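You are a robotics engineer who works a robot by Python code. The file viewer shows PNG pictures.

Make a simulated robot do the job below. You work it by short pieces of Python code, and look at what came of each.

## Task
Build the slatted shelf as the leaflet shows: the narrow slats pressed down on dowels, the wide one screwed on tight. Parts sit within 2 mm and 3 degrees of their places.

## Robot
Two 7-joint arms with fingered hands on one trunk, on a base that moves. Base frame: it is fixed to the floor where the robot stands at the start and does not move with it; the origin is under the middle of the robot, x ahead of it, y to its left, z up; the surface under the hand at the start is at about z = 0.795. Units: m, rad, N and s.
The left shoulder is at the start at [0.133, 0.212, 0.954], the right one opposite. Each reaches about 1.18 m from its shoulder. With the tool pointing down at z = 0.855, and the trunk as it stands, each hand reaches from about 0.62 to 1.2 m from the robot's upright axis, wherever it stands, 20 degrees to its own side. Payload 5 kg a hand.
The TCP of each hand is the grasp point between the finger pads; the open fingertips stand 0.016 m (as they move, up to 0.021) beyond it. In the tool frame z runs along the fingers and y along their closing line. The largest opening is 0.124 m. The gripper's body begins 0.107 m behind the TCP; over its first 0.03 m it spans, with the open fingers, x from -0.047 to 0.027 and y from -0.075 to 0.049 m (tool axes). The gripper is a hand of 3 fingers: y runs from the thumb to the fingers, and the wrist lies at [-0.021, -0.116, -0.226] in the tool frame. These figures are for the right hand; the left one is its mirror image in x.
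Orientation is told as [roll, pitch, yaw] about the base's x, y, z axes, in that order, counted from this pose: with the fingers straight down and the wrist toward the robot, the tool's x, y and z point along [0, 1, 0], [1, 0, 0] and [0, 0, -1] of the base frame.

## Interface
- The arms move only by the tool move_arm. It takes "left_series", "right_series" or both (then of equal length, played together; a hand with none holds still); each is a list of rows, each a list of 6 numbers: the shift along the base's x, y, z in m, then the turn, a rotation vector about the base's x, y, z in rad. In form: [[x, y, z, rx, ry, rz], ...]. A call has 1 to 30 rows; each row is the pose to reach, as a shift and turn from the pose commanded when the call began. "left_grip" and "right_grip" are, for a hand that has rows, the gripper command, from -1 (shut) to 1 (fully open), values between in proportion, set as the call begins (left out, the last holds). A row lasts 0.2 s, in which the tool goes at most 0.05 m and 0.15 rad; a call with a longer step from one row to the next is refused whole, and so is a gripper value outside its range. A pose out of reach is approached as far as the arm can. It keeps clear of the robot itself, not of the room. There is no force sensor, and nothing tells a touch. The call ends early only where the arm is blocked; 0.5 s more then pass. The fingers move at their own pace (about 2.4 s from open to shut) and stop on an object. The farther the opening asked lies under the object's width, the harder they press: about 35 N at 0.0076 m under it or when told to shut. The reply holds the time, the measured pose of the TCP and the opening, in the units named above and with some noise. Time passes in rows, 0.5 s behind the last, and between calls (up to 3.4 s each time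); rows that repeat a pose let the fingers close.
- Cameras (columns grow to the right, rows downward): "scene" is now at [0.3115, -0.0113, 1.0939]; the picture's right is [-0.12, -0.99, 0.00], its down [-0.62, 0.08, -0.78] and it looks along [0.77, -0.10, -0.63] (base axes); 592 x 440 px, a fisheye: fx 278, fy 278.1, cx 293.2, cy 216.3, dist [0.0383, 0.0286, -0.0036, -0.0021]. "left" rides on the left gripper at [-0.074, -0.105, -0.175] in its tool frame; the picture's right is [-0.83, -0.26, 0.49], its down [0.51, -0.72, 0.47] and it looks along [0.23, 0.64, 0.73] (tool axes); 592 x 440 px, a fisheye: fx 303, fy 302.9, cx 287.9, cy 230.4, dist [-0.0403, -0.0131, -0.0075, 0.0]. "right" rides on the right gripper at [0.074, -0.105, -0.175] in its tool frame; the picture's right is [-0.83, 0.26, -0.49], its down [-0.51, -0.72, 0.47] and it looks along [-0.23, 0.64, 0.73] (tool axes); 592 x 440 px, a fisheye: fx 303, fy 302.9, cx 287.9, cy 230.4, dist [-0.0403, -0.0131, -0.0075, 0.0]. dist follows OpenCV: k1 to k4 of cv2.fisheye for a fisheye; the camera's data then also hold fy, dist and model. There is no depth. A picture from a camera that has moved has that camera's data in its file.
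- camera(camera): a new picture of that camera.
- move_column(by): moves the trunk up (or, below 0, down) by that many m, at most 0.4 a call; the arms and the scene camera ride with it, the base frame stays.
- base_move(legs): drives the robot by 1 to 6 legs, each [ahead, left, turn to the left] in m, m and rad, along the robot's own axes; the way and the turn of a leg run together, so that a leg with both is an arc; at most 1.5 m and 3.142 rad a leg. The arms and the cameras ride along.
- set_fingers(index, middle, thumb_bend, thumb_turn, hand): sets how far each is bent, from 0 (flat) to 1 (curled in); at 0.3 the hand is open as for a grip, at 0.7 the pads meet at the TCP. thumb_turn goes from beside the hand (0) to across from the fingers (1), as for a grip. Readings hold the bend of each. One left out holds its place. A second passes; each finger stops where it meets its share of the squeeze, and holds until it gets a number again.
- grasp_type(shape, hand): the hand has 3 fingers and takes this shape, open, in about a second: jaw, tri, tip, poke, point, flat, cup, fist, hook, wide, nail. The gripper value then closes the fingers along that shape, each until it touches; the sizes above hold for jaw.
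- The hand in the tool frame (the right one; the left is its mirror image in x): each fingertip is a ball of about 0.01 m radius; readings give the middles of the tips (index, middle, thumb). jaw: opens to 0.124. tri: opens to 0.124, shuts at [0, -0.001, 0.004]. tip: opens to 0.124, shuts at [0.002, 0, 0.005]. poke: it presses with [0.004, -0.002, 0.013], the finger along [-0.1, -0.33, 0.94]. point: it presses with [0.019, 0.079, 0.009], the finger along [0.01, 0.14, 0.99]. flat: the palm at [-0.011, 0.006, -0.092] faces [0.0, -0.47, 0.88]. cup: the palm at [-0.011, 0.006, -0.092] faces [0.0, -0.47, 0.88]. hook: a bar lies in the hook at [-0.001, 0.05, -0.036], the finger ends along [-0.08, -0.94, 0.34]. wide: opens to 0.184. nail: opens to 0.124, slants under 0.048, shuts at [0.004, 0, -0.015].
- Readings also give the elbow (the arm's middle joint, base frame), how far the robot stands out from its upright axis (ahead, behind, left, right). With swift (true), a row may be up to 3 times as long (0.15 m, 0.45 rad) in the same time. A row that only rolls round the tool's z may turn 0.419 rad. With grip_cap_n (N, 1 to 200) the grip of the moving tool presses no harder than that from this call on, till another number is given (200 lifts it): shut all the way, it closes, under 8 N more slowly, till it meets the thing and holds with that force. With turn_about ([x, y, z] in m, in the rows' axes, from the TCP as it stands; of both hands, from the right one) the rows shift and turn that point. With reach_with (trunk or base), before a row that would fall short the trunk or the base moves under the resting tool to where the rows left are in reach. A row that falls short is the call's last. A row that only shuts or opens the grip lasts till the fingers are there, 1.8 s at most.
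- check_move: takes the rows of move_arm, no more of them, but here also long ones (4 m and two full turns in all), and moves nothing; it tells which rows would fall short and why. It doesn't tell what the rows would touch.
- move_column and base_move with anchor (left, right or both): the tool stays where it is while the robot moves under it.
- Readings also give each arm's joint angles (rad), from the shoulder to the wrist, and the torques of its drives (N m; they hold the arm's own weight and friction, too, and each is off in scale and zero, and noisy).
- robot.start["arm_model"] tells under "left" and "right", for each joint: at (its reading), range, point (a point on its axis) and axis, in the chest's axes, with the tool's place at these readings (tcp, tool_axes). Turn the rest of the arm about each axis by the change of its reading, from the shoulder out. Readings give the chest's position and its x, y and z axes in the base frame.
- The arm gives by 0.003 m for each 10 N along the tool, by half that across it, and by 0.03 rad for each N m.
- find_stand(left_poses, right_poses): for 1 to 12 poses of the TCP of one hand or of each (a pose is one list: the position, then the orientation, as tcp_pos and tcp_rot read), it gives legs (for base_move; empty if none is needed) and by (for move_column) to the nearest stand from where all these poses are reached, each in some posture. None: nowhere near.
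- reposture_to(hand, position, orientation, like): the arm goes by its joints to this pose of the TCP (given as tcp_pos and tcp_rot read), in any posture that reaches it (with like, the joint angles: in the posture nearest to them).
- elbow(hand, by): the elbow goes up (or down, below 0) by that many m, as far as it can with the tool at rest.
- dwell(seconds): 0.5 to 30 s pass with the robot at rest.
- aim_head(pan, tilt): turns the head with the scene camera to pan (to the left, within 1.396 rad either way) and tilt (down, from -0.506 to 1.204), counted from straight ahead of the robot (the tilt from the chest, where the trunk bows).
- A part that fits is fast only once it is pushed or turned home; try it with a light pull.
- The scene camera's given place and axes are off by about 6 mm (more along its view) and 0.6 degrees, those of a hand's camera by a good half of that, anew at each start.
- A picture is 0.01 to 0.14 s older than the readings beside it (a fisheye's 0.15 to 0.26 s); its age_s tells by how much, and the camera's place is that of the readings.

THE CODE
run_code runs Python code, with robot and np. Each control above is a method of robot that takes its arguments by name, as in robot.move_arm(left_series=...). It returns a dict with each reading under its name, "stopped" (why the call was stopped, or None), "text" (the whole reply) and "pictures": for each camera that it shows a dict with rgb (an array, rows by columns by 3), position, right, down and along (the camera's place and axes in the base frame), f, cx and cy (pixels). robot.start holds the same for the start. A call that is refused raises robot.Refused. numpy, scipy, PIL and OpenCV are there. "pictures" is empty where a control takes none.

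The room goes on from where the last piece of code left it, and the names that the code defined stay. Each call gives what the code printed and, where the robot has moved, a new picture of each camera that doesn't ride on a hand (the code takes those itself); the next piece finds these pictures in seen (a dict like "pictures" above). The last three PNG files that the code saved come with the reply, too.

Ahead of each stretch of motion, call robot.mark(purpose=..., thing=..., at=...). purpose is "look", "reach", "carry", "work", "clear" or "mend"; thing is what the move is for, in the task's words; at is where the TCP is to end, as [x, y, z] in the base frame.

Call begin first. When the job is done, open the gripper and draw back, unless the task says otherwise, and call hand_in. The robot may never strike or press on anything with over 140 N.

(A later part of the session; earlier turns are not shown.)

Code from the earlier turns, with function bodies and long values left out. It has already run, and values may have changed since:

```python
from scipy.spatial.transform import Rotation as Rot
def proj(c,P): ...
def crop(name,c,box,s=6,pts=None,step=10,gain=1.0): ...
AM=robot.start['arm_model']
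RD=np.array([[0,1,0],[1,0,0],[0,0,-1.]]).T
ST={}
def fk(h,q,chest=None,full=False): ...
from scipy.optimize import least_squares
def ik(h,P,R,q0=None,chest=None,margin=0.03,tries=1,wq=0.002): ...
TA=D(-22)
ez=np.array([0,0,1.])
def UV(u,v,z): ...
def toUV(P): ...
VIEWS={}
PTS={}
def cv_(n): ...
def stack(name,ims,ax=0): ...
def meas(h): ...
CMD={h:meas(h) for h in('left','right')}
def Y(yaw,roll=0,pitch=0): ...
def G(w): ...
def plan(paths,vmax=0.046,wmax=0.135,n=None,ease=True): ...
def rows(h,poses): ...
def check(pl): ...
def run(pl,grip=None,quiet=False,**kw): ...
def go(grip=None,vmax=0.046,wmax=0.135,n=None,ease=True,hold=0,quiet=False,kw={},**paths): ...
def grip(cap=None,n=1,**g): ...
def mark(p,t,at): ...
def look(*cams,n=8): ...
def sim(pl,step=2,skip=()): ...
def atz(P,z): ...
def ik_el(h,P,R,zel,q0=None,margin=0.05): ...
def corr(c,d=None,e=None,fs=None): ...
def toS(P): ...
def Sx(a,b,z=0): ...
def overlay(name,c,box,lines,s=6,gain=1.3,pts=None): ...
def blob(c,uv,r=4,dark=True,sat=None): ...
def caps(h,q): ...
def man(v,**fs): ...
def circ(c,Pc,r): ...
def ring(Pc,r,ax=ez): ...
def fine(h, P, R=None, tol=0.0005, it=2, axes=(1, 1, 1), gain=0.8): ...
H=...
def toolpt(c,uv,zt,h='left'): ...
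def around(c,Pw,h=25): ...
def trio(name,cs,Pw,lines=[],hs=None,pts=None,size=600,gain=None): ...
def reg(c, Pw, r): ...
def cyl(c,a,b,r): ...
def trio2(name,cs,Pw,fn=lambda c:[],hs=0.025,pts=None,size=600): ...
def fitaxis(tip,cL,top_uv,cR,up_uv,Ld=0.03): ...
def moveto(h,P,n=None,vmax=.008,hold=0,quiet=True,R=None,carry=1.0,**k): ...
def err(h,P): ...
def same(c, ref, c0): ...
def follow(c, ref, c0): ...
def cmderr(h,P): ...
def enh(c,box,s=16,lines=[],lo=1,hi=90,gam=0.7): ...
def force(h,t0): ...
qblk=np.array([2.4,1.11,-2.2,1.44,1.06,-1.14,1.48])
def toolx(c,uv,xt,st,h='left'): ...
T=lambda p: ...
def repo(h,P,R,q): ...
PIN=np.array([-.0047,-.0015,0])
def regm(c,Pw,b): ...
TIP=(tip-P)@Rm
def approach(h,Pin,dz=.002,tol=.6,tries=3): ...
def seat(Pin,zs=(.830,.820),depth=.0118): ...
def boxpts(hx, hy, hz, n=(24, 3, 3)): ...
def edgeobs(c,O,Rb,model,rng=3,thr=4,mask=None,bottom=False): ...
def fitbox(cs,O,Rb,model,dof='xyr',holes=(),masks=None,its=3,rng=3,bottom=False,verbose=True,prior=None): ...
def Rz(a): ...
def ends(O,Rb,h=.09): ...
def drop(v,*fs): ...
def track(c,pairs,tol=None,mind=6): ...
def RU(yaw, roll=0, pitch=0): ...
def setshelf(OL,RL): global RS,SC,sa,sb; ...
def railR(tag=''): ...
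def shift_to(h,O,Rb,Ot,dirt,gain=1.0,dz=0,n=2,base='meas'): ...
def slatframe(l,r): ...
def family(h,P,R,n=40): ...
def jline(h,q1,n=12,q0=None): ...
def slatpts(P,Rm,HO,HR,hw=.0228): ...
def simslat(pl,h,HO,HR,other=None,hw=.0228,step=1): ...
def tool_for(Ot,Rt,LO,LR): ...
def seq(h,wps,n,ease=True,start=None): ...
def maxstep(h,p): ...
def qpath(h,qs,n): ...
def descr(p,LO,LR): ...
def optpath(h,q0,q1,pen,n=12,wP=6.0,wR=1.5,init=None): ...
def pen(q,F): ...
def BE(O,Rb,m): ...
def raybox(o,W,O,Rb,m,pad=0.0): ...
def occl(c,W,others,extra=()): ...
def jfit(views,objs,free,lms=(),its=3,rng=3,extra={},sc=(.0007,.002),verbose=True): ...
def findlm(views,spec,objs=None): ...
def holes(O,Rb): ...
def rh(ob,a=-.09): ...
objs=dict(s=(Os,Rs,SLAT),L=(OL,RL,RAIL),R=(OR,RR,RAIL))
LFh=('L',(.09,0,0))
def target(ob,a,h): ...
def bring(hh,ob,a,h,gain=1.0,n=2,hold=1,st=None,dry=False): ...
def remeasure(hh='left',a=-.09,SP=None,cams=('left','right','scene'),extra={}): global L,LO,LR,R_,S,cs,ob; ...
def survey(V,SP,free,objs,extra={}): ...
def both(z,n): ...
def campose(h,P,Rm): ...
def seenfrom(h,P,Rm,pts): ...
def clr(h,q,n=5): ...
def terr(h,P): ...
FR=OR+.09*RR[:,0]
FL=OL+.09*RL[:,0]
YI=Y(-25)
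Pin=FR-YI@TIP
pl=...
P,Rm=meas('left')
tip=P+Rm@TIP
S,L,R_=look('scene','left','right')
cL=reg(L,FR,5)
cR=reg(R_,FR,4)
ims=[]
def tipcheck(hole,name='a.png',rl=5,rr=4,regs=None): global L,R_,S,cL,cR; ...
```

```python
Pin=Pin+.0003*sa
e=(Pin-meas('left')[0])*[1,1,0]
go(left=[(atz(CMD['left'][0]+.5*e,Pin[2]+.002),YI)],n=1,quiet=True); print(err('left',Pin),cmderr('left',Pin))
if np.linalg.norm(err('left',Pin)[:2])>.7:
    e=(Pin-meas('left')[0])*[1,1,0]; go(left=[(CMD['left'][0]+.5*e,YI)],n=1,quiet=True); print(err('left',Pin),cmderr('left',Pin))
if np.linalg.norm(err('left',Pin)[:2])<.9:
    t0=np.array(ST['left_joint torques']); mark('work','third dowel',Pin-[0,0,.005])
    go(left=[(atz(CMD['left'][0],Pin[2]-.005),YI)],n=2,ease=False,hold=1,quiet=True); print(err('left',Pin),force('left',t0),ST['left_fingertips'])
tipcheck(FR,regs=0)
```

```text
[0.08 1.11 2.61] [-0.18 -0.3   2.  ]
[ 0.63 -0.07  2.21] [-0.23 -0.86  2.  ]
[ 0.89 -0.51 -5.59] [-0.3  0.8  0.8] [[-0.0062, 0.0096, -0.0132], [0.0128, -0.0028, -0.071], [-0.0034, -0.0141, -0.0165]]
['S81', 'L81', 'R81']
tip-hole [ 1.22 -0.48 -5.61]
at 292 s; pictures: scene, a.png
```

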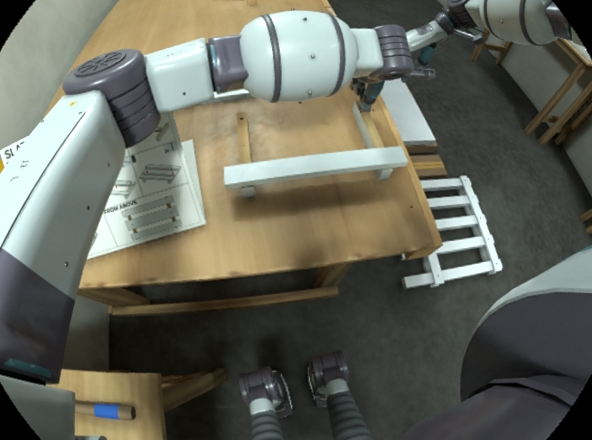

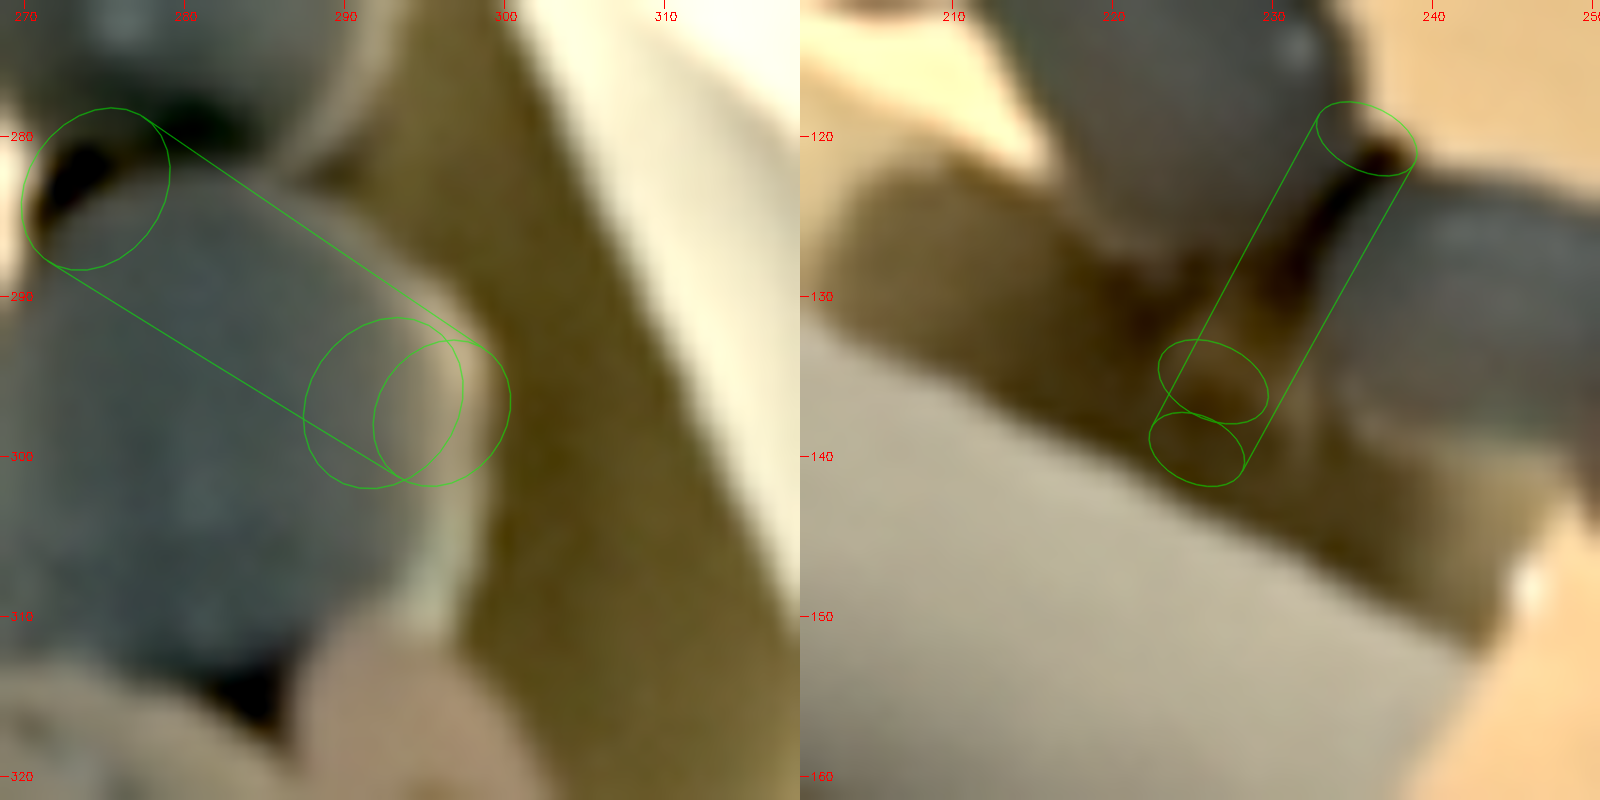

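```python
mark('work','third dowel',atz(Pin,.838))
seat(Pin)
```

```text
in [  0.1   -1.55 -11.29] [ 0.1 -0.1 -0.3] [[-0.0062, 0.0096, -0.0132], [0.0128, -0.0028, -0.071], [-0.0034, -0.0141, -0.0165]]
shut [-0.1  -0.13 10.61] [[-0.0066, 0.0071, -0.0141], [0.0134, -0.0043, -0.0572], [-0.0033, -0.0102, -0.0159]]
0.83 contact 0.8599 [ 0.05 -0.82 -1.59] [-1.3  5.3 35.3] None
0.82 contact 0.8560 [-0.57  0.87 -6.19] [-4.5  7.2 50.9] None
at 299 s; pictures: scene
```

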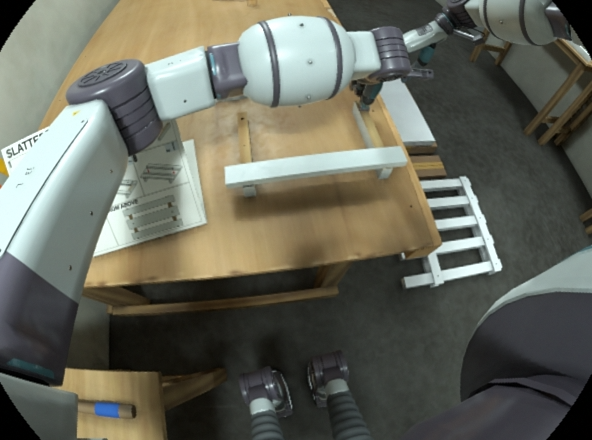

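```python
YC=Y(60); Pg=atz(H['C']-YC@PIN,.8275)
Pup=UV(.96,-.10,1.06)
mark('clear','third dowel',Pup)
go(left=[(atz(Pin,.87),YI),(UV(.947,-.22,.94),YI),(Pup,Y(-20))],grip=dict(left=G(.02)))
S,R_=look('scene','right'); c=cv_(R_)
u,v=np.round(proj(c,FR)).astype(int)
stack('a.png',[enh(c,(u-20,v-25,u+20,v+15),s=16,lines=l,hi=99) for l in([],cyl(c,FR,FR+[0,0,.012],.0035))],1)
qC,e=ik_el('left',atz(Pg,1.06),YC,1.35,qblk); print(qC,e); jline('left',qC)
q=qC
for z in(1.0,.95,.9,.858,.8275): q,e=ik('left',atz(Pg,z),YC,q,margin=0,wq=.001)
print(q,clr('left',q))
```

```text
left t 301.6 uv [ 0.9589 -0.1011  1.0601] rpy [ -0.11  -0.17 -19.88] err mm [-1.1 -1.1  0.1] mrad [-1.9 -3.1  2.1] w 0.0178 
   q [ 2.105  0.204 -1.393  1.689  0.96  -1.611  1.332] elbow uv [0.7196 0.3367 1.2035] tq [61.22  1.56 27.   -0.29 -1.21  0.49  0.3 ]
['S82', 'R82']
[ 2.7264  0.9643 -2.3213  1.4984  1.2887 -1.4961  1.763 ] 6.35471955610214e-10
[ 0.96 -0.1   1.06] 161 elb/le z [ 0. -0. -1.] elbow [0.72 0.33 1.21]
[ 0.99 -0.04  1.05] 183 elb/le z [ 0.    0.04 -1.  ] elbow [0.71 0.37 1.23]
[1.01 0.03 1.05] 187 thumb/le z [-0.    0.08 -1.  ] elbow [0.7  0.4  1.25]
[1.03 0.1  1.05] 148 thumb/le z [-0.01  0.1  -0.99] elbow [0.68 0.43 1.27]
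[1.04 0.17 1.05] 127 thumb/le z [-0.02  0.12 -0.99] elbow [0.66 0.46 1.29]
[1.04 0.24 1.06] 132 thumb/le z [-0.02  0.12 -0.99] elbow [0.64 0.48 1.31]
[1.04 0.32 1.06] 145 thumb/le z [-0.03  0.12 -0.99] elbow [0.61 0.51 1.32]
[1.03 0.39 1.07] 152 thumb/le z [-0.03  0.11 -0.99] elbow [0.58 0.54 1.34]
[1.01 0.46 1.07] 153 thumb/le z [-0.03  0.09 -1.  ] elbow [0.55 0.56 1.35]
[0.99 0.53 1.07] 146 thumb/le z [-0.03  0.07 -1.  ] elbow [0.52 0.58 1.35]
[0.96 0.6  1.07] 133 thumb/le z [-0.02  0.04 -1.  ] elbow [0.49 0.6  1.35]
[0.93 0.66 1.06] 87 fing/ye z [ 0. -0. -1.] elbow [0.46 0.62 1.35]
[ 2.4072  0.925  -2.3802  1.4672  1.1616 -1.2324  1.9986] ['33 fore2/leaflet', '45 hand/leaflet', '52 fore/leaflet', '53 hand/yellow', '64 fing/yellow']
at 302 s; pictures: scene, a.png
```

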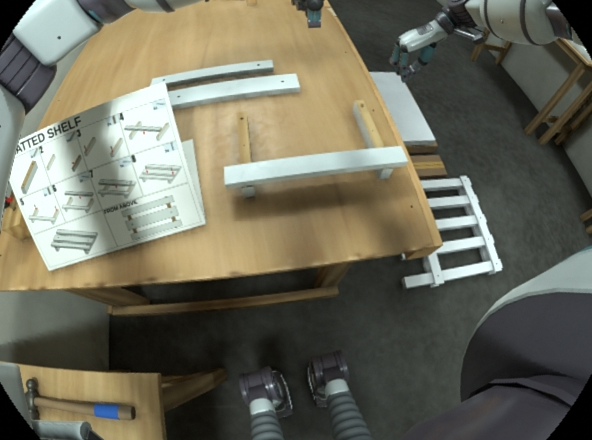

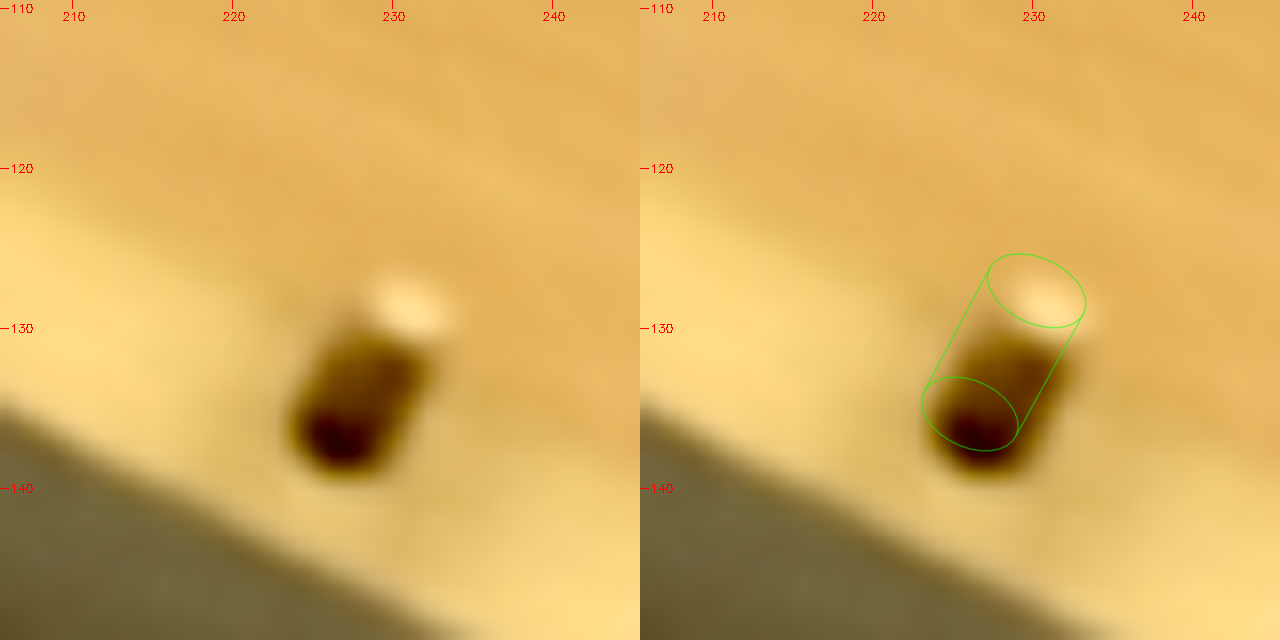

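```python
mark('reach','fourth dowel',Pg)
repo('left',atz(Pg,1.06),YC,qC)
go(left=[(atz(Pg,.86),YC),(atz(Pg,.85),YC)],vmax=.04,hold=1); print(terr('left',Pg),clr('left',np.array(ST['left_joint angles'])),ST['left_fingertips'])
L=look('left'); c=corr(L)
crop('a.png',c,(230,210,370,350),6,gain=1.5,pts=proj(c,np.array([H[k] for k in 'CEF'])));
```

```text
repo None
left t 304.9 uv [0.9282 0.6581 1.0597] rpy [ 0.11  0.06 59.82] err mm [-0.8  0.6 -0.3] mrad [-0.7  2.1 -3.2] w 0.0178 
   q [ 2.663  0.991 -2.218  1.496  1.241 -1.541  1.744] elbow uv [0.4575 0.6263 1.3329] tq [ 50.76 -22.09  25.83  -6.03  -1.16   0.01   0.32]
left t 306.9 uv [0.9285 0.6585 0.8472] rpy [ 0.11  0.   59.87] err mm [-0.4  0.9 -2.8] mrad [ 0.3  2.  -2.2] w 0.0178 
   q [ 2.306  0.998 -2.145  1.478  1.075 -1.354  1.925] elbow uv [0.4875 0.6332 1.2357] tq [53.54 -8.24 24.32 -4.1  -1.09 -0.27  0.27]
[  0.57   0.86 -19.7 ] ['46 fore2/leaflet', '52 hand/leaflet', '55 hand/yellow', '58 fore/leaflet', '65 fing/yellow'] [[-0.0055, 0.0204, -0.0144], [0.0122, -0.0045, -0.0569], [-0.0033, -0.0203, -0.0161]]
['L83']
at 307 s; pictures: scene, a.png
```

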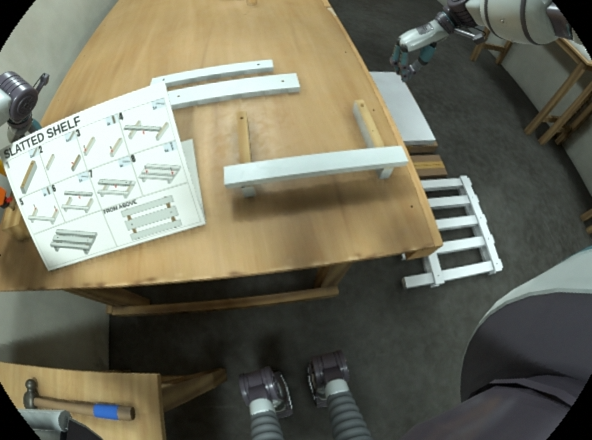

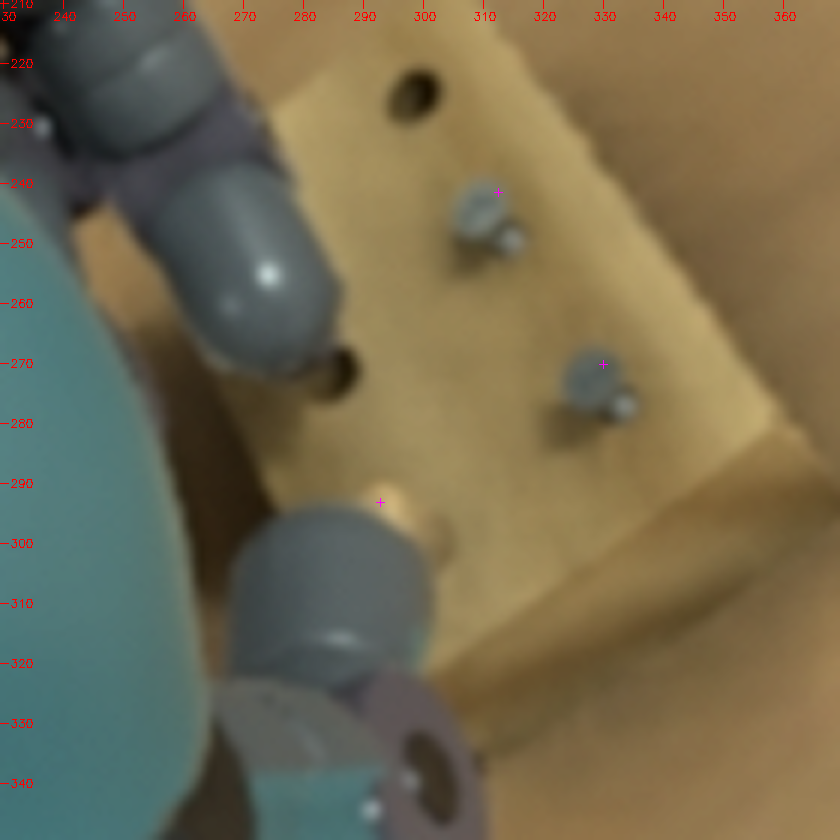

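```python
go(left=[(atz(Pg,.8275),YC)],n=3,hold=1,quiet=True); print(terr('left',Pg),clr('left',np.array(ST['left_joint angles']),3))
L=look('left'); c=corr(L)
stack('a.png',[crop(None,cc,(240,220,340,320),8,gain=1.6,pts=proj(cc,np.array([H[k] for k in 'BCDEF']))) for cc in(c,corr(VIEWS['L41']))],1)
```

```text
[-0.87 -0.76 -1.3 ] ['29 fore2/leaflet', '43 fore/leaflet', '45 hand/leaflet']
['L84']
at 308 s; pictures: scene, a.png
```

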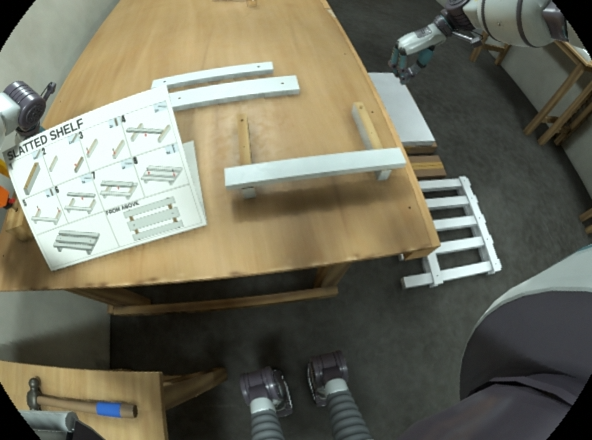

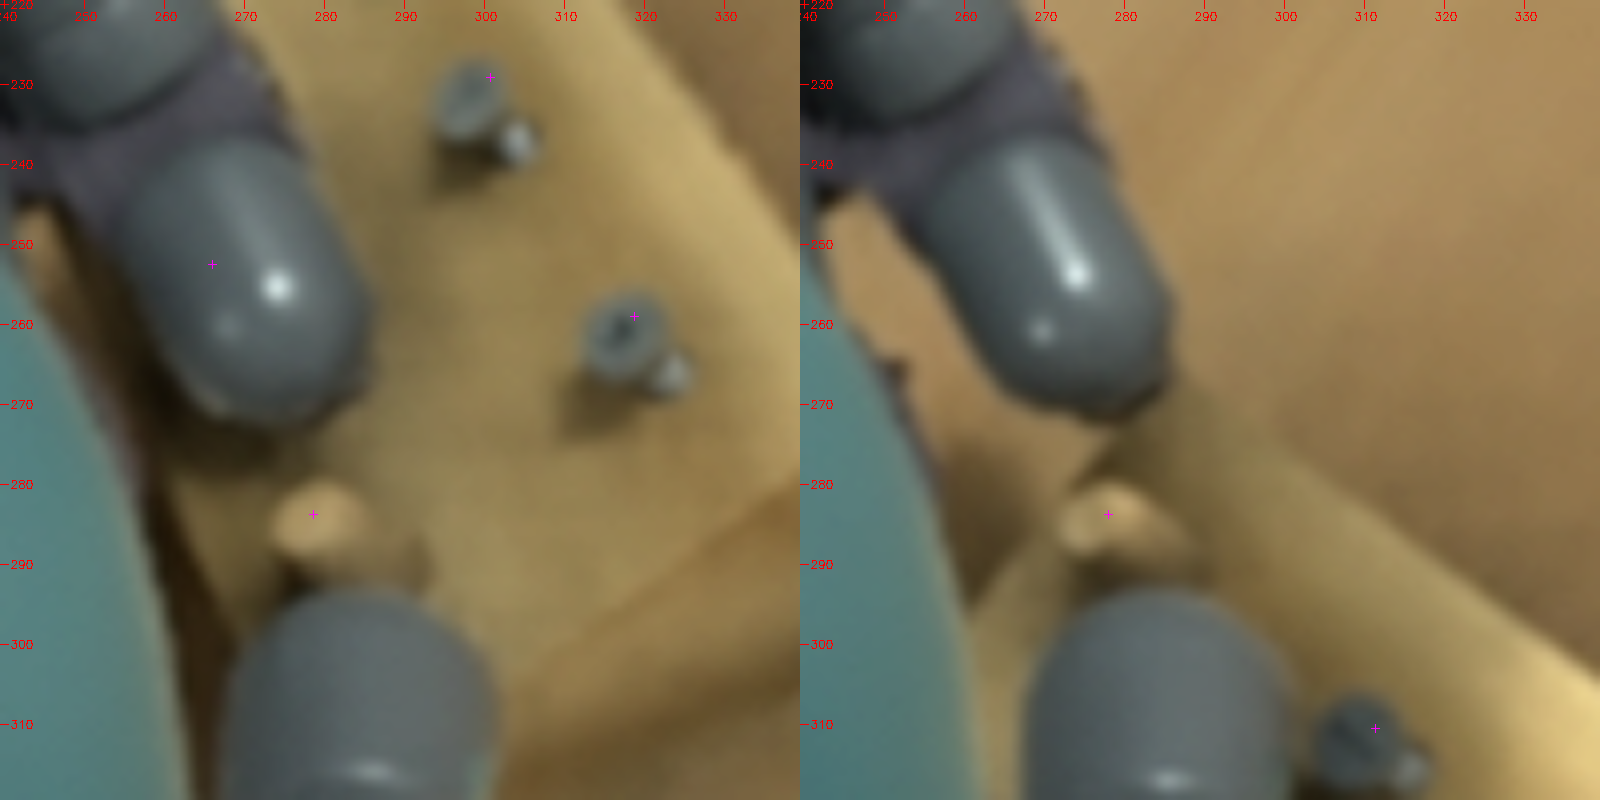

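```python
Pc=atz(Pg,.8268)
run({'left':[(Pc,YC)]},quiet=True); print(terr('left',Pg))
grip(cap=8,left=-1); print(ST['left_fingertips'])
mark('carry','fourth dowel',atz(Pg,.8675))
go(left=[(atz(Pc,.8675),YC)],n=5,ease=False,hold=1); print(ST['left_fingertips'])
S,L=look('scene','left'); c=corr(L)
stack('a.png',[crop(None,cc,(240,220,360,340),7,gain=1.6) for cc in(c,corr(VIEWS['L77']))],1)
print(toUV(S['position']),toUV(VIEWS['S82']['position']),S['along'],VIEWS['S82']['along'],ST['chest position'],VIEWS['S82']['st']['chest position'])
print(findlm([S],[[('dot0',2),('n2R',2),(LFh,2)]],objs),proj(cv_(S),np.array([PTS['dot0'],PTS['n2R'],FL])))
for Po2,Ro2 in[(UV(1.06,-.09,.875),RU(90)),(UV(1.08,-.10,.875),RU(85)),(UV(1.10,-.08,.875),RU(97))]:
    seenfrom('right',Po2,Ro2,[FL,FL+[0,0,.03],PTS['n2R'],PTS['n2L']])
```

```text
[1.29 0.19 0.8 ]
left t 310.0 uv [0.9277 0.6578 0.827 ] rpy [ 0.11  0.11 59.87] err mm [-1.2  0.3  0.2] mrad [-1.7  2.3 -2.2] w 0.0039 
   q [ 2.238  0.988 -2.131  1.454  1.054 -1.325  1.943] elbow uv [0.4915 0.6295 1.2277] tq [53.07 -5.96 23.38 -3.71 -1.18 -0.42  0.36]
[[-0.0064, 0.0091, -0.0148], [0.0115, -0.0046, -0.0604], [-0.0024, -0.0144, -0.0169]]
left t 311.4 uv [0.9273 0.6569 0.8669] rpy [ 0.11  0.   59.87] err mm [-1.6 -0.6 -0.6] mrad [ 0.3  2.  -2.2] w 0.0026 
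   q [ 2.281  1.012 -2.098  1.482  1.063 -1.382  1.906] elbow uv [0.4815 0.635  1.2443] tq [52.64 -8.32 24.57 -4.   -1.1  -0.3   0.28]
[[-0.0064, 0.0091, -0.0148], [0.0113, -0.0028, -0.0703], [-0.0014, -0.0139, -0.0169]]
['S85', 'L85']
[0.4102 0.004  1.3285] [0.4126 0.0045 1.3201] [ 0.3802 -0.2138 -0.8998] [ 0.3799 -0.2139 -0.8999] [0.2435, -0.0965, 1.2153] [0.2455, -0.0962, 1.207]
[(0, 'dot0', array([409.3851, 207.2222])), (0, 'n2R', array([258.0523,  66.1276])), (0, ('L', (0.09, 0, 0)), array([241.453 , 119.7998]))] [[409.273  207.2403]
 [258.0024  66.2248]
 [241.8878 119.7146]]
cam [ 0.987 -0.195  1.05 ]
   [0.929 0.061 0.835] [208. 127.] dist 0.34 dir [-0.17  0.75 -0.63] mask -116
   [0.929 0.061 0.865] [217. 107.] dist 0.32 dir [-0.18  0.8  -0.58] mask -120
   [1.197 0.009 0.813] [378. 288.] dist 0.38 dir [ 0.56  0.54 -0.63] mask 39
   [1.193 0.319 0.812] [384. 151.] dist 0.60 dir [ 0.34  0.85 -0.39] mask 9
cam [ 0.998 -0.198  1.05 ]
   [0.929 0.061 0.835] [182. 115.] dist 0.34 dir [-0.2   0.75 -0.63] mask -145
   [0.929 0.061 0.865] [190.  94.] dist 0.33 dir [-0.21  0.79 -0.57] mask -150
   [1.197 0.009 0.813] [362. 264.] dist 0.37 dir [ 0.53  0.56 -0.64] mask 67
   [1.193 0.319 0.812] [363. 129.] dist 0.60 dir [ 0.32  0.86 -0.4 ] mask -10
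cam [ 1.041 -0.193  1.05 ]
   [0.929 0.061 0.835] [197. 114.] dist 0.35 dir [-0.32  0.72 -0.61] mask -133
   [0.929 0.061 0.865] [205.  94.] dist 0.33 dir [-0.33  0.76 -0.56] mask -138
   [1.197 0.009 0.813] [358. 293.] dist 0.35 dir [ 0.45  0.58 -0.68] mask 48
   [1.193 0.319 0.812] [387. 160.] dist 0.58 dir [ 0.26  0.88 -0.41] mask 18
at 311 s; pictures: scene, a.png
```

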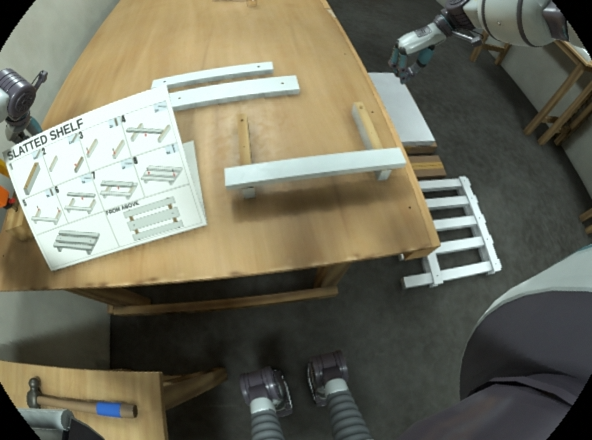

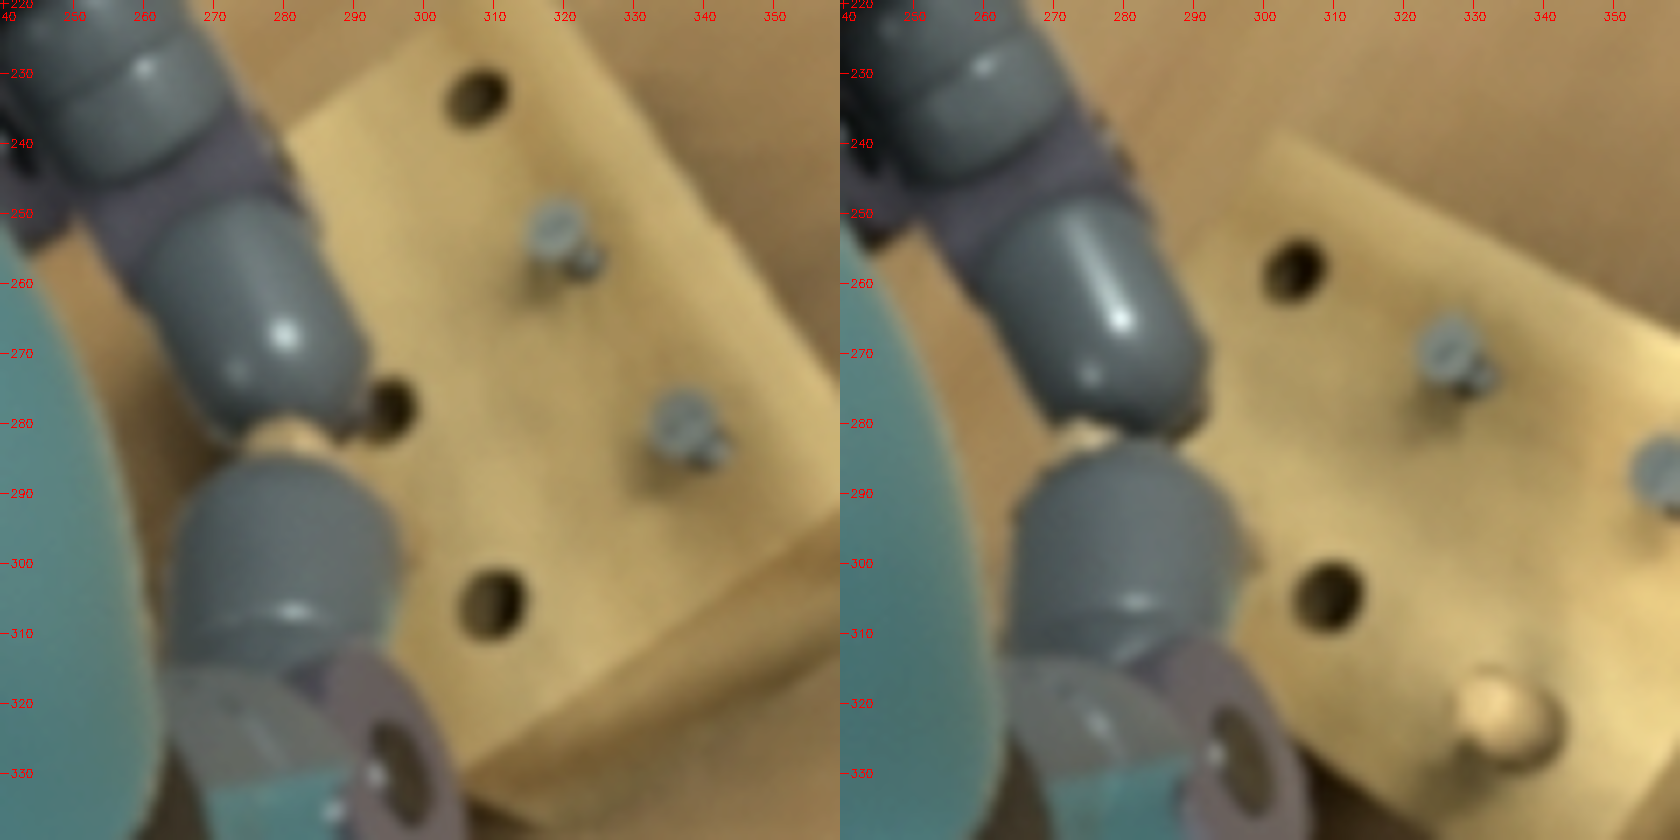

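```python
Pin=FL-YI@TIP; Po2,Ro2=UV(1.08,-.10,.875),RU(85)
ll=plan(dict(left=[(atz(Pg,.97),YC),(UV(1.0,.5,1.07),Y(25)),(UV(1.0,.2,1.07),Y(-10)),(UV(.96,.075,1.0),Y(-23)),(atz(Pin,.90),YI),(Pin+[0,0,.014],YI)]),vmax=.045)['left']
ll+= [(Pin+[0,0,.009],YI),(Pin+[0,0,.007],YI),(Pin+[0,0,.007],YI)]
rr=seq('right',[(UV(1.06,-.25,.89),RU(85)),(Po2,Ro2)],14); pl=dict(left=ll,right=rr+[rr[-1]]*(len(ll)-14))
print(len(ll)); sim(pl); check(pl)
for ze in(1.05,1.1,1.2):
    q,e=ik_el('left',Pin,YI,ze,[2.0,.5,-1.7,1.8,.8,-1.3,1.5]); print(ze,np.round(q,2),'%.4f'%e,np.round(toUV(fk('left',q,full=True)[2][3]),2),clr('left',q,3))
```

```text
26
left ['64 fing/ye', '78 fing/ye', '122 thumb/le', '142 thumb/le', '142 thumb/le', '126 thumb/le', '103 thumb/le', '88 thumb/le', '105 thumb/le', '89 hand/le', '70 hand/le', '67 hand/le', '67 hand/le', '67 hand/le'] 
  q [ 2.1887  0.5205 -1.9732  1.9106  0.8372 -1.0663  1.5088] elbow [0.6556 0.474  1.2342]
right ['517 fing/le', '475 fing/le', '434 fing/le', '393 fing/le', '355 fing/le', '319 fing/le', '301 fing/le', '301 fing/le', '301 fing/le', '301 fing/le', '301 fing/le', '301 fing/le', '301 fing/le', '301 fing/le'] 
  q [-0.7707  2.5621  0.7664  1.2293 -0.3418  0.8047  1.7534] elbow [ 0.7359 -0.3965  1.2954]
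every row is in reach
left fingertips at the last pose, as now bent (base frame): [[0.894, -0.298, 0.866], [0.89, -0.276, 0.922], [0.874, -0.284, 0.868]]
right fingertips at the last pose, as now bent (base frame): [[0.958, -0.49, 0.87], [0.977, -0.502, 0.872], [0.962, -0.502, 0.873]]
1.05 [ 1.7   0.57 -1.39  1.91  0.66 -1.37  1.17] 0.0000 [0.62 0.49 1.05] ['51 fore/leaflet', '66 hand/leaflet', '67 fore2/leaflet']
1.1 [ 1.83  0.58 -1.56  1.91  0.72 -1.29  1.26] 0.0000 [0.63 0.49 1.1 ] ['59 fore/leaflet', '66 hand/leaflet', '71 fore2/leaflet']
1.2 [ 2.1   0.54 -1.88  1.91  0.8  -1.12  1.46] 0.0000 [0.65 0.48 1.2 ] ['66 hand/leaflet', '78 fore/leaflet', '78 fore2/leaflet']
at 311 s; pictures: scene
```

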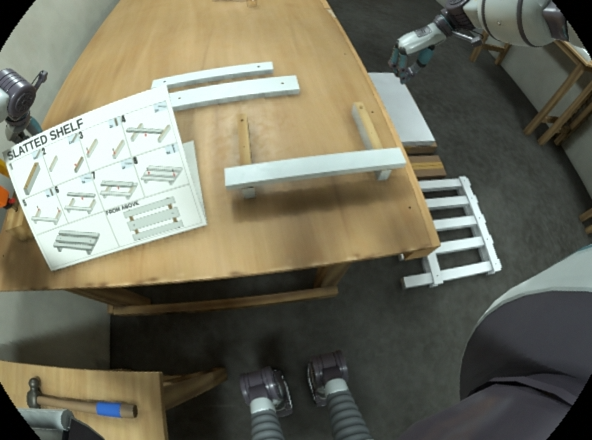

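```python
O2n,d2=slatframe('n2L','n2R'); print(toUV(O2n),np.degrees(np.arctan2(d2[1],d2[0]))-90)
Rn2=Rz(np.arctan2(d2[1],d2[0])-np.pi/2)@RD; Pn2=atz(O2n-.02*d2,.816)
print('n2'); family('right',Pn2,Rn2,n=25)
print('obs'); family('right',Po2,Ro2,n=25)
print(ST['right_joint angles'])
```

```text
[1.1948 0.1643 0.8125] -21.326365828257664
n2
[ 1.44 -0.2  -0.22  0.92 -0.2  -1.26  0.42] margin 0.20 j2 elbow [ 0.68 -0.06  0.95] 82 fore
[ 1.43 -0.26 -0.1   0.92  2.84  1.25 -2.78] margin 0.02 j5 elbow [ 0.67 -0.04  0.95] 74 fore
[ 1.54 -0.   -0.68  0.92  0.19 -1.26  0.67] margin 0.40 j2 elbow [ 0.72 -0.13  0.98] 111 fore
[ 1.46 -0.14 -0.35  0.92 -0.09 -1.27  0.49] margin 0.26 j2 elbow [ 0.69 -0.08  0.96] 91 fore
[ 1.62  0.08 -0.92  0.92  0.38 -1.23  0.79] margin 0.48 j2 elbow [ 0.74 -0.16  1.01] 123 fore
[ 1.74  0.14 -1.23  0.92 -2.52  1.16 -2.21] margin 0.34 j5 elbow [ 0.76 -0.18  1.05] 135 fore
[ 1.7   0.12 -1.12  0.92  0.54 -1.19  0.88] margin 0.52 j2 elbow [ 0.75 -0.18  1.04] 131 fore
[ 1.84  0.16 -1.45  0.92 -2.36  1.09 -2.12] margin 0.51 j5 elbow [ 0.77 -0.19  1.09] 141 fore
[ 2.24 -0.01 -2.47  0.92  1.6  -0.65  1.24] margin 0.10 j3 elbow [ 0.78 -0.12  1.25] 142 fore
[ 2.21  0.03 -2.38  0.92 -1.63  0.69 -1.9 ] margin 0.19 j3 elbow [ 0.78 -0.14  1.24] 144 fore
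obs
[-0.97  2.45  1.18  1.23  2.36 -0.92 -1.15] margin 0.11 j2 elbow [ 0.73 -0.44  1.22] 301 fing
[-0.86  2.5   0.96  1.23 -0.56  0.85  1.88] margin 0.06 j2 elbow [ 0.73 -0.42  1.26] 301 fing
[ 1.42  0.41 -0.41  1.23 -1.94  1.65  2.15] margin 0.36 j6 elbow [ 0.69 -0.34  0.95] 301 fing
[ 1.4   0.37 -0.33  1.23  1.14 -1.7  -1.01] margin 0.31 j6 elbow [ 0.69 -0.32  0.94] 301 fing
[ 1.52  0.56 -0.71  1.23  1.45 -1.47 -0.95] margin 0.54 j6 elbow [ 0.7  -0.39  1.  ] 301 fing
[ 1.5   0.54 -0.67  1.23 -1.72  1.5   2.19] margin 0.51 j6 elbow [ 0.7  -0.39  0.99] 301 fing
[ 1.46  0.49 -0.55  1.23  1.32 -1.57 -0.97] margin 0.44 j6 elbow [ 0.69 -0.37  0.97] 301 fing
[ 1.58  0.61 -0.87  1.23  1.57 -1.39 -0.94] margin 0.62 j6 elbow [ 0.7  -0.41  1.03] 301 fing
[ 1.79  0.7  -1.28  1.23 -1.3   1.19  2.17] margin 0.82 j6 elbow [ 0.71 -0.44  1.1 ] 301 fing
[ 1.79  0.7  -1.27  1.23  1.84 -1.19 -0.97] margin 0.82 j6 elbow [ 0.71 -0.44  1.1 ] 301 fing
[ 2.43 -0.21  2.54  1.23  1.44  1.28  0.91] margin 0.03 j3 elbow [ 0.75 -0.07  1.34] 301 fing
[-0.691, 2.213, 0.621, 1.166, -0.328, 1.063, 1.422]
at 311 s; pictures: none, as the robot has not moved
```

```python
qo,e=ik_el('right',atz(Po2,.93),Ro2,1.12,[1.79,.7,-1.27,1.23,1.84,-1.19,-.97]); print(qo,e)
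print('(a) now -> observer'); jline('right',qo)
qn,e=ik_el('right',atz(Pn2,.95),Rn2,1.15,[1.84,.16,-1.45,.92,.78,-1.09,1.02]); print(qn,e)
print('(b) observer -> n2'); jline('right',qn,q0=np.array([-0.86,2.5,0.96,1.23,-0.56,0.85,1.88]))
print('(c) now -> n2'); jline('right',qn)
```

```text
[ 1.8352  0.7093 -1.2312  1.252   1.8355 -1.2563 -0.9201] 2.2140114640231644e-13
(a) now -> observer
[ 1.03 -0.4   0.87] 550 fing/le z [ 0. -0. -1.] elbow [ 0.64 -0.54  1.29]
[ 1.08 -0.51  0.96] 589 upper/le z [ 0.35  0.02 -0.94] elbow [ 0.57 -0.59  1.32]
[ 1.09 -0.64  1.02] 589 upper/le z [ 0.6  -0.09 -0.79] elbow [ 0.51 -0.63  1.31]
[ 1.08 -0.76  1.05] 589 upper/le z [ 0.7  -0.27 -0.66] elbow [ 0.45 -0.66  1.29]
[ 1.04 -0.85  1.02] 589 upper/le z [ 0.65 -0.42 -0.63] elbow [ 0.41 -0.67  1.24]
[ 1.02 -0.88  0.94] 589 upper/le z [ 0.53 -0.49 -0.69] elbow [ 0.4  -0.68  1.18]
[ 1.02 -0.84  0.85] 589 upper/le z [ 0.4  -0.44 -0.8 ] elbow [ 0.41 -0.67  1.11]
[ 1.05 -0.73  0.77] 589 upper/le z [ 0.28 -0.31 -0.91] elbow [ 0.45 -0.64  1.06]
[ 1.09 -0.58  0.74] 589 upper/le z [ 0.17 -0.15 -0.97] elbow [ 0.51 -0.6   1.03]
[ 1.12 -0.4   0.77] 580 cam/le z [ 0.08 -0.03 -1.  ] elbow [ 0.58 -0.56  1.03]
[ 1.11 -0.23  0.84] 448 fing/le z [ 0.02  0.02 -1.  ] elbow [ 0.65 -0.5   1.06]
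[ 1.08 -0.1   0.93] 299 fing/le z [ 0. -0. -1.] elbow [ 0.71 -0.44  1.12]
[ 1.9583  0.1921 -1.3729  1.0016  0.8496 -1.2512  0.9653] 6.577853976656113e-10
(b) observer -> n2
[ 1.08 -0.1   0.87] 301 fing/le z [-0.  0. -1.] elbow [ 0.73 -0.42  1.26]
[ 1.17 -0.31  1.  ] 520 fing/le z [ 0.28 -0.01 -0.96] elbow [ 0.66 -0.51  1.33]
[ 1.17 -0.53  1.09] 589 upper/le z [ 0.5  -0.08 -0.86] elbow [ 0.56 -0.59  1.34]
[ 1.12 -0.73  1.12] 589 upper/le z [ 0.61 -0.19 -0.77] elbow [ 0.47 -0.64  1.31]
[ 1.05 -0.87  1.07] 589 upper/le z [ 0.62 -0.28 -0.74] elbow [ 0.41 -0.67  1.24]
[ 1.01 -0.92  0.94] 589 upper/le z [ 0.57 -0.28 -0.77] elbow [ 0.39 -0.67  1.14]
[ 1.02 -0.86  0.79] 589 upper/le z [ 0.5  -0.17 -0.85] elbow [ 0.42 -0.64  1.05]
[ 1.09 -0.7   0.69] 588 upper/le z [ 0.41 -0.   -0.91] elbow [ 0.49 -0.59  0.98]
[ 1.18 -0.48  0.66] 560 upper/le z [ 0.29  0.17 -0.94] elbow [ 0.58 -0.51  0.95]
[ 1.23 -0.24  0.71] 448 fore/le z [ 0.15  0.25 -0.96] elbow [ 0.67 -0.41  0.98]
[ 1.24 -0.02  0.82] 293 fore/le z [ 0.03  0.2  -0.98] elbow [ 0.75 -0.31  1.05]
[1.2  0.14 0.95] 192 fore/le z [ 0. -0. -1.] elbow [ 0.78 -0.21  1.15]
(c) now -> n2
[ 1.03 -0.4   0.87] 550 fing/le z [ 0. -0. -1.] elbow [ 0.64 -0.54  1.29]
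[ 1.06 -0.56  0.94] 589 upper/le z [ 0.26 -0.02 -0.96] elbow [ 0.56 -0.6   1.31]
[ 1.04 -0.71  0.98] 589 upper/le z [ 0.44 -0.09 -0.89] elbow [ 0.48 -0.65  1.29]
[ 1.01 -0.82  0.95] 589 upper/le z [ 0.53 -0.16 -0.83] elbow [ 0.42 -0.67  1.23]
[ 0.98 -0.87  0.87] 589 upper/le z [ 0.54 -0.2  -0.82] elbow [ 0.39 -0.68  1.15]
[ 0.99 -0.85  0.76] 589 upper/le z [ 0.5  -0.16 -0.85] elbow [ 0.39 -0.66  1.06]
[ 1.04 -0.75  0.67] 589 upper/le z [ 0.44 -0.05 -0.9 ] elbow [ 0.44 -0.61  0.99]
[ 1.11 -0.58  0.62] 579 upper/le z [ 0.35  0.1  -0.93] elbow [ 0.51 -0.55  0.95]
[ 1.19 -0.38  0.63] 541 upper/le z [ 0.24  0.22 -0.95] elbow [ 0.6  -0.48  0.94]
[ 1.23 -0.18  0.71] 403 cam/le z [ 0.12  0.26 -0.96] elbow [ 0.69 -0.39  0.98]
[1.23 0.01 0.82] 273 cam/le z [ 0.02  0.18 -0.98] elbow [ 0.75 -0.3   1.05]
[1.2  0.14 0.95] 192 fore/le z [ 0. -0. -1.] elbow [ 0.78 -0.21  1.15]
at 311 s; pictures: none, as the robot has not moved
```

```python
def chk(h,wps):
    t=robot.check_move(**{h+'_series':rows(h,wps)})['text']; print(h,t.split('\n')[0])
def simw(h,wps,q=None,skip=()):
    q=np.array(ST[h+'_joint angles']) if q is None else q; cur=fk(h,q); rng=np.array(AM[h]['range'])
    for P_,R__ in wps:
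        for a,b in seq(h,[(P_,R__)],8,ease=False,start=cur): q,e=ik(h,a,b,q,margin=0,wq=.001)
        cur=(P_,R__); print(np.round(toUV(P_),2),np.round(q,2),'e %.0f'%(e*1e3),'elbow',np.round(toUV(fk(h,q,full=True)[2][3]),2),clr(h,q,1))
    return q
W=[(UV(1.06,-.25,.89),RU(85)),(Po2,Ro2),(UV(1.0,-.17,.96),RU(55,35)),(UV(.90,-.18,1.03),RU(20,70)),(UV(.86,-.15,1.05),RU(0,90)),(UV(.86,-.06,1.05),RU(0,90)),(UV(.88,-.09,1.03),RU(0,55)),(UV(.91,-.12,.98),RU(0,20)),(UV(.935,-.13,.87),RU(2,0)),(UV(.94,-.25,.89),RU(30,0))]
chk('right',W); simw('right',W)
```

```text
right right hand would fall short: row 8, 9, 10 (row 8: joint 2, 5 at its end (1 is at the shoulder); short by 0.019 m and 0.209 rad; another posture of the arm reaches the last pose; with reach_with the robot looks for a place from which the rows are in reach)
[ 1.06 -0.25  0.89] [-0.68  2.38  0.65  1.25 -0.3   0.92  1.59] e 0 elbow [ 0.69 -0.47  1.31] ['417 fing/leaflet']
[ 1.08 -0.1   0.88] [-0.77  2.56  0.76  1.23 -0.34  0.8   1.75] e 0 elbow [ 0.74 -0.4   1.3 ] ['301 fing/leaflet']
[ 1.   -0.17  0.96] [-0.63  2.36  0.65  1.34 -0.08  0.98  2.26] e 0 elbow [ 0.68 -0.48  1.32] ['339 fing/leaflet']
[ 0.9  -0.18  1.03] [-0.49  1.9   0.62  1.84  0.21  0.6   2.55] e 0 elbow [ 0.52 -0.63  1.27] ['337 fing/leaflet']
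[ 0.86 -0.15  1.05] [-0.89  1.7   0.96  2.15  1.17  0.38  1.72] e 0 elbow [ 0.45 -0.66  1.2 ] ['316 fing/leaflet']
[ 0.86 -0.06  1.05] [-0.96  1.87  1.02  2.21  1.74  0.42  1.17] e 0 elbow [ 0.53 -0.63  1.2 ] ['227 fing/leaflet']
[ 0.88 -0.09  1.03] [-0.13  2.18  0.26  2.23  2.47  0.24  0.5 ] e 0 elbow [ 0.55 -0.57  1.41] ['257 fing/leaflet']
[ 0.91 -0.12  0.98] [-0.08  2.57  0.08  2.16  2.86  0.22  0.07] e 40 elbow [ 0.59 -0.43  1.52] ['306 fing/leaflet']
[ 0.94 -0.13  0.87] [-0.32  2.57  0.1   2.06  2.86  0.38 -0.22] e 102 elbow [ 0.66 -0.42  1.45] ['338 cam/leaflet']
[ 0.94 -0.25  0.89] [-0.2   2.52  0.03  1.98  2.81  0.08 -0.59] e 0 elbow [ 0.62 -0.45  1.47] ['406 fing/leaflet']
at 311 s; pictures: scene
```

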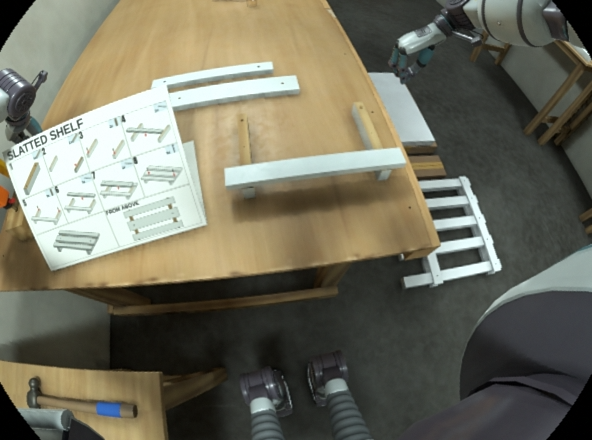

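```python
def fkq(h,Q):
    # vectorised tool poses
    m=AM[h]; Q=np.atleast_2d(Q); n=len(Q); Rm=np.tile(np.eye(3),(n,1,1)); t=np.zeros((n,3))
    for i in range(7):
        a=np.array(m['axis'][i]); a=a/np.linalg.norm(a); p_=np.array(m['point'][i]); Ri=Rot.from_rotvec(a*(Q[:,i]-m['at'][i])[:,None]).as_matrix()
        t=t+np.einsum('nij,nj->ni',Rm,p_-Ri@p_); Rm=Rm@Ri
    cp,cR=np.array(ST['chest position']),np.array(ST['chest axes']).T
    return (np.einsum('nij,j->ni',Rm,np.array(m['tcp']))+t)@cR.T+cp,cR@Rm@np.array(m['tool_axes']).T
qr=np.array(ST['right_joint angles'])
def twoseg(h,q0,q1,zmin=.875,n=10):
    rng=np.array(AM[h]['range'])
    def path(x): return np.vstack([np.linspace(q0,x,n+1),np.linspace(x,q1,n+1)[1:]])
    def f(x):
        P_,R__=fkq(h,path(x)); d=np.linalg.norm(np.diff(P_,axis=0),axis=1); a=np.linalg.norm(Rot.from_matrix(R__[1:]@R__[:-1].transpose(0,2,1)).as_rotvec(),axis=1)
        return np.r_[np.sqrt(d+.1*a+1e-9),20*np.maximum(0,zmin-P_[1:,2])]
    best=min((least_squares(f,np.clip((q0+q1)/2+np.random.randn(7)*.4,rng[:,0]+.1,rng[:,1]-.1),bounds=(rng[:,0]+.05,rng[:,1]-.05),max_nfev=60) for t in range(6)),key=lambda s:s.cost)
    P_,R__=fkq(h,path(best.x)); print('len %.2f'%np.linalg.norm(np.diff(P_,axis=0),axis=1).sum(),np.round(best.x,2))
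    for a,b in list(zip(P_,R__))[::2]: print('  ',np.round(toUV(a),2),np.round(np.degrees(Rot.from_matrix(Rz(-TA)@b@RD.T).as_euler('xyz'))))
    return best.x
Po2,Ro2=UV(1.06,-.13,.885),RU(45); seenfrom('right',Po2,Ro2,[FL,FL+[0,0,.03],PTS['n2R'],PTS['n2L']])
qo,e=ik_el('right',Po2,Ro2,1.12,[1.79,.7,-1.27,1.23,1.4,-1.19,-.2]); print(qo,e)
qm=twoseg('right',qr,qo)
```

```text
cam [ 0.934 -0.153  1.06 ]
   [0.929 0.061 0.835] [ 78. 148.] dist 0.31 dir [-0.02  0.69 -0.73] mask -221
   [0.929 0.061 0.865] [ 78. 126.] dist 0.29 dir [-0.02  0.74 -0.67] mask -232
   [1.197 0.009 0.813] [299. 181.] dist 0.40 dir [ 0.66  0.41 -0.63] mask -10
   [1.193 0.319 0.812] [228.  52.] dist 0.59 dir [ 0.44  0.8  -0.42] mask -156
[ 1.8004  0.8986 -1.353   1.5929  1.3834 -0.9182  0.0145] 5.728719420170879e-10
len 0.57 [ 0.52  1.24 -0.1   2.19  0.51 -0.32  0.36]
   [ 1.03 -0.4   0.87] [-0.  0. 85.]
   [ 1.04 -0.44  0.93] [-17. -11.  78.]
   [ 1.03 -0.46  0.96] [-30. -21.  70.]
   [ 1.01 -0.44  0.98] [-35. -31.  62.]
   [ 0.99 -0.37  0.99] [-34. -38.  54.]
   [ 0.95 -0.26  1.  ] [-29. -41.  52.]
   [ 0.99 -0.25  0.95] [-16. -36.  42.]
   [ 1.02 -0.21  0.91] [ -8. -29.  38.]
   [ 1.04 -0.17  0.88] [ -3. -20.  39.]
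   [ 1.05 -0.14  0.87] [ -0. -10.  42.]
   [ 1.06 -0.13  0.88] [ 0.  0. 45.]
at 311 s; pictures: none, as the robot has not moved
```

```python
Pm_,Rm_=fk('right',qm)
mark('reach','second narrow slat',Po2)
repo('right',Pm_,Rm_,qm)
qo,e=ik_el('right',Po2,Ro2,1.12,qo)
P_,R__=fkq('right',np.linspace(np.array(ST['right_joint angles']),qo,11)); print(np.round(toUV(P_),3)); assert P_[:,2].min()>.86
repo('right',Po2,Ro2,qo)
pl=dict(left=ll); check(pl)
mark('carry','fourth dowel',Pin)
run(pl); print(ST['left_fingertips'],err('left',Pin))
tipcheck(FL,regs=0)
```

```text
repo None
right t 316.1 uv [ 0.952  -0.257   1.0036] rpy [-28.48 -41.25  30.31] err mm [ 0.2 -0.8  0.5] mrad [-0.1  2.1  0.3] w 0.0 
   q [ 0.522  1.234 -0.098  2.187  0.52  -0.33   0.351] elbow uv [ 0.3926 -0.6497  1.0443] tq [13.65 37.71 13.    7.31 -0.16  2.18  0.31]
[[ 0.952 -0.256  1.005]
 [ 0.972 -0.254  0.978]
 [ 0.99  -0.245  0.953]
 [ 1.004 -0.23   0.93 ]
 [ 1.017 -0.212  0.91 ]
 [ 1.027 -0.192  0.894]
 [ 1.035 -0.172  0.882]
 [ 1.042 -0.154  0.875]
 [ 1.048 -0.14   0.873]
 [ 1.054 -0.132  0.876]
 [ 1.06  -0.13   0.885]]
repo None
right t 321.1 uv [ 1.0601 -0.1295  0.8849] rpy [ 0.29  0.   22.92] err mm [ 0.1  0.5 -0.1] mrad [ 3.5  3.5 -1.4] w 0.0 
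   q [ 1.803  0.897 -1.354  1.59   1.388 -0.922  0.012] elbow uv [ 0.6601 -0.5173  1.1193] tq [31.48  6.53 15.03  4.25  0.22  1.55  0.13]
every row is in reach
left fingertips at the last pose, as now bent (base frame): [[0.894, -0.298, 0.865], [0.89, -0.276, 0.922], [0.874, -0.285, 0.868]]
left t 326.6 uv [0.9316 0.0642 0.8499] rpy [  0.17   0.06 -24.92] err mm [ 0.2 -0.9 -1.5] mrad [3.  0.8 1.3] w 0.0016 
   q [ 2.197  0.51  -1.991  1.904  0.838 -1.056  1.52 ] elbow uv [0.6581 0.469  1.2405] tq [58.14 -0.32 25.72 -0.52 -1.11  0.14  0.33]
[[-0.0067, 0.0089, -0.0135], [0.0113, -0.0028, -0.0703], [-0.003, -0.0147, -0.016]] [ 0.18 -0.87  5.51]
['S86', 'L86', 'R86']
tip-hole [ 0.18 -0.84  5.5 ]
at 327 s; pictures: scene, a.png
```

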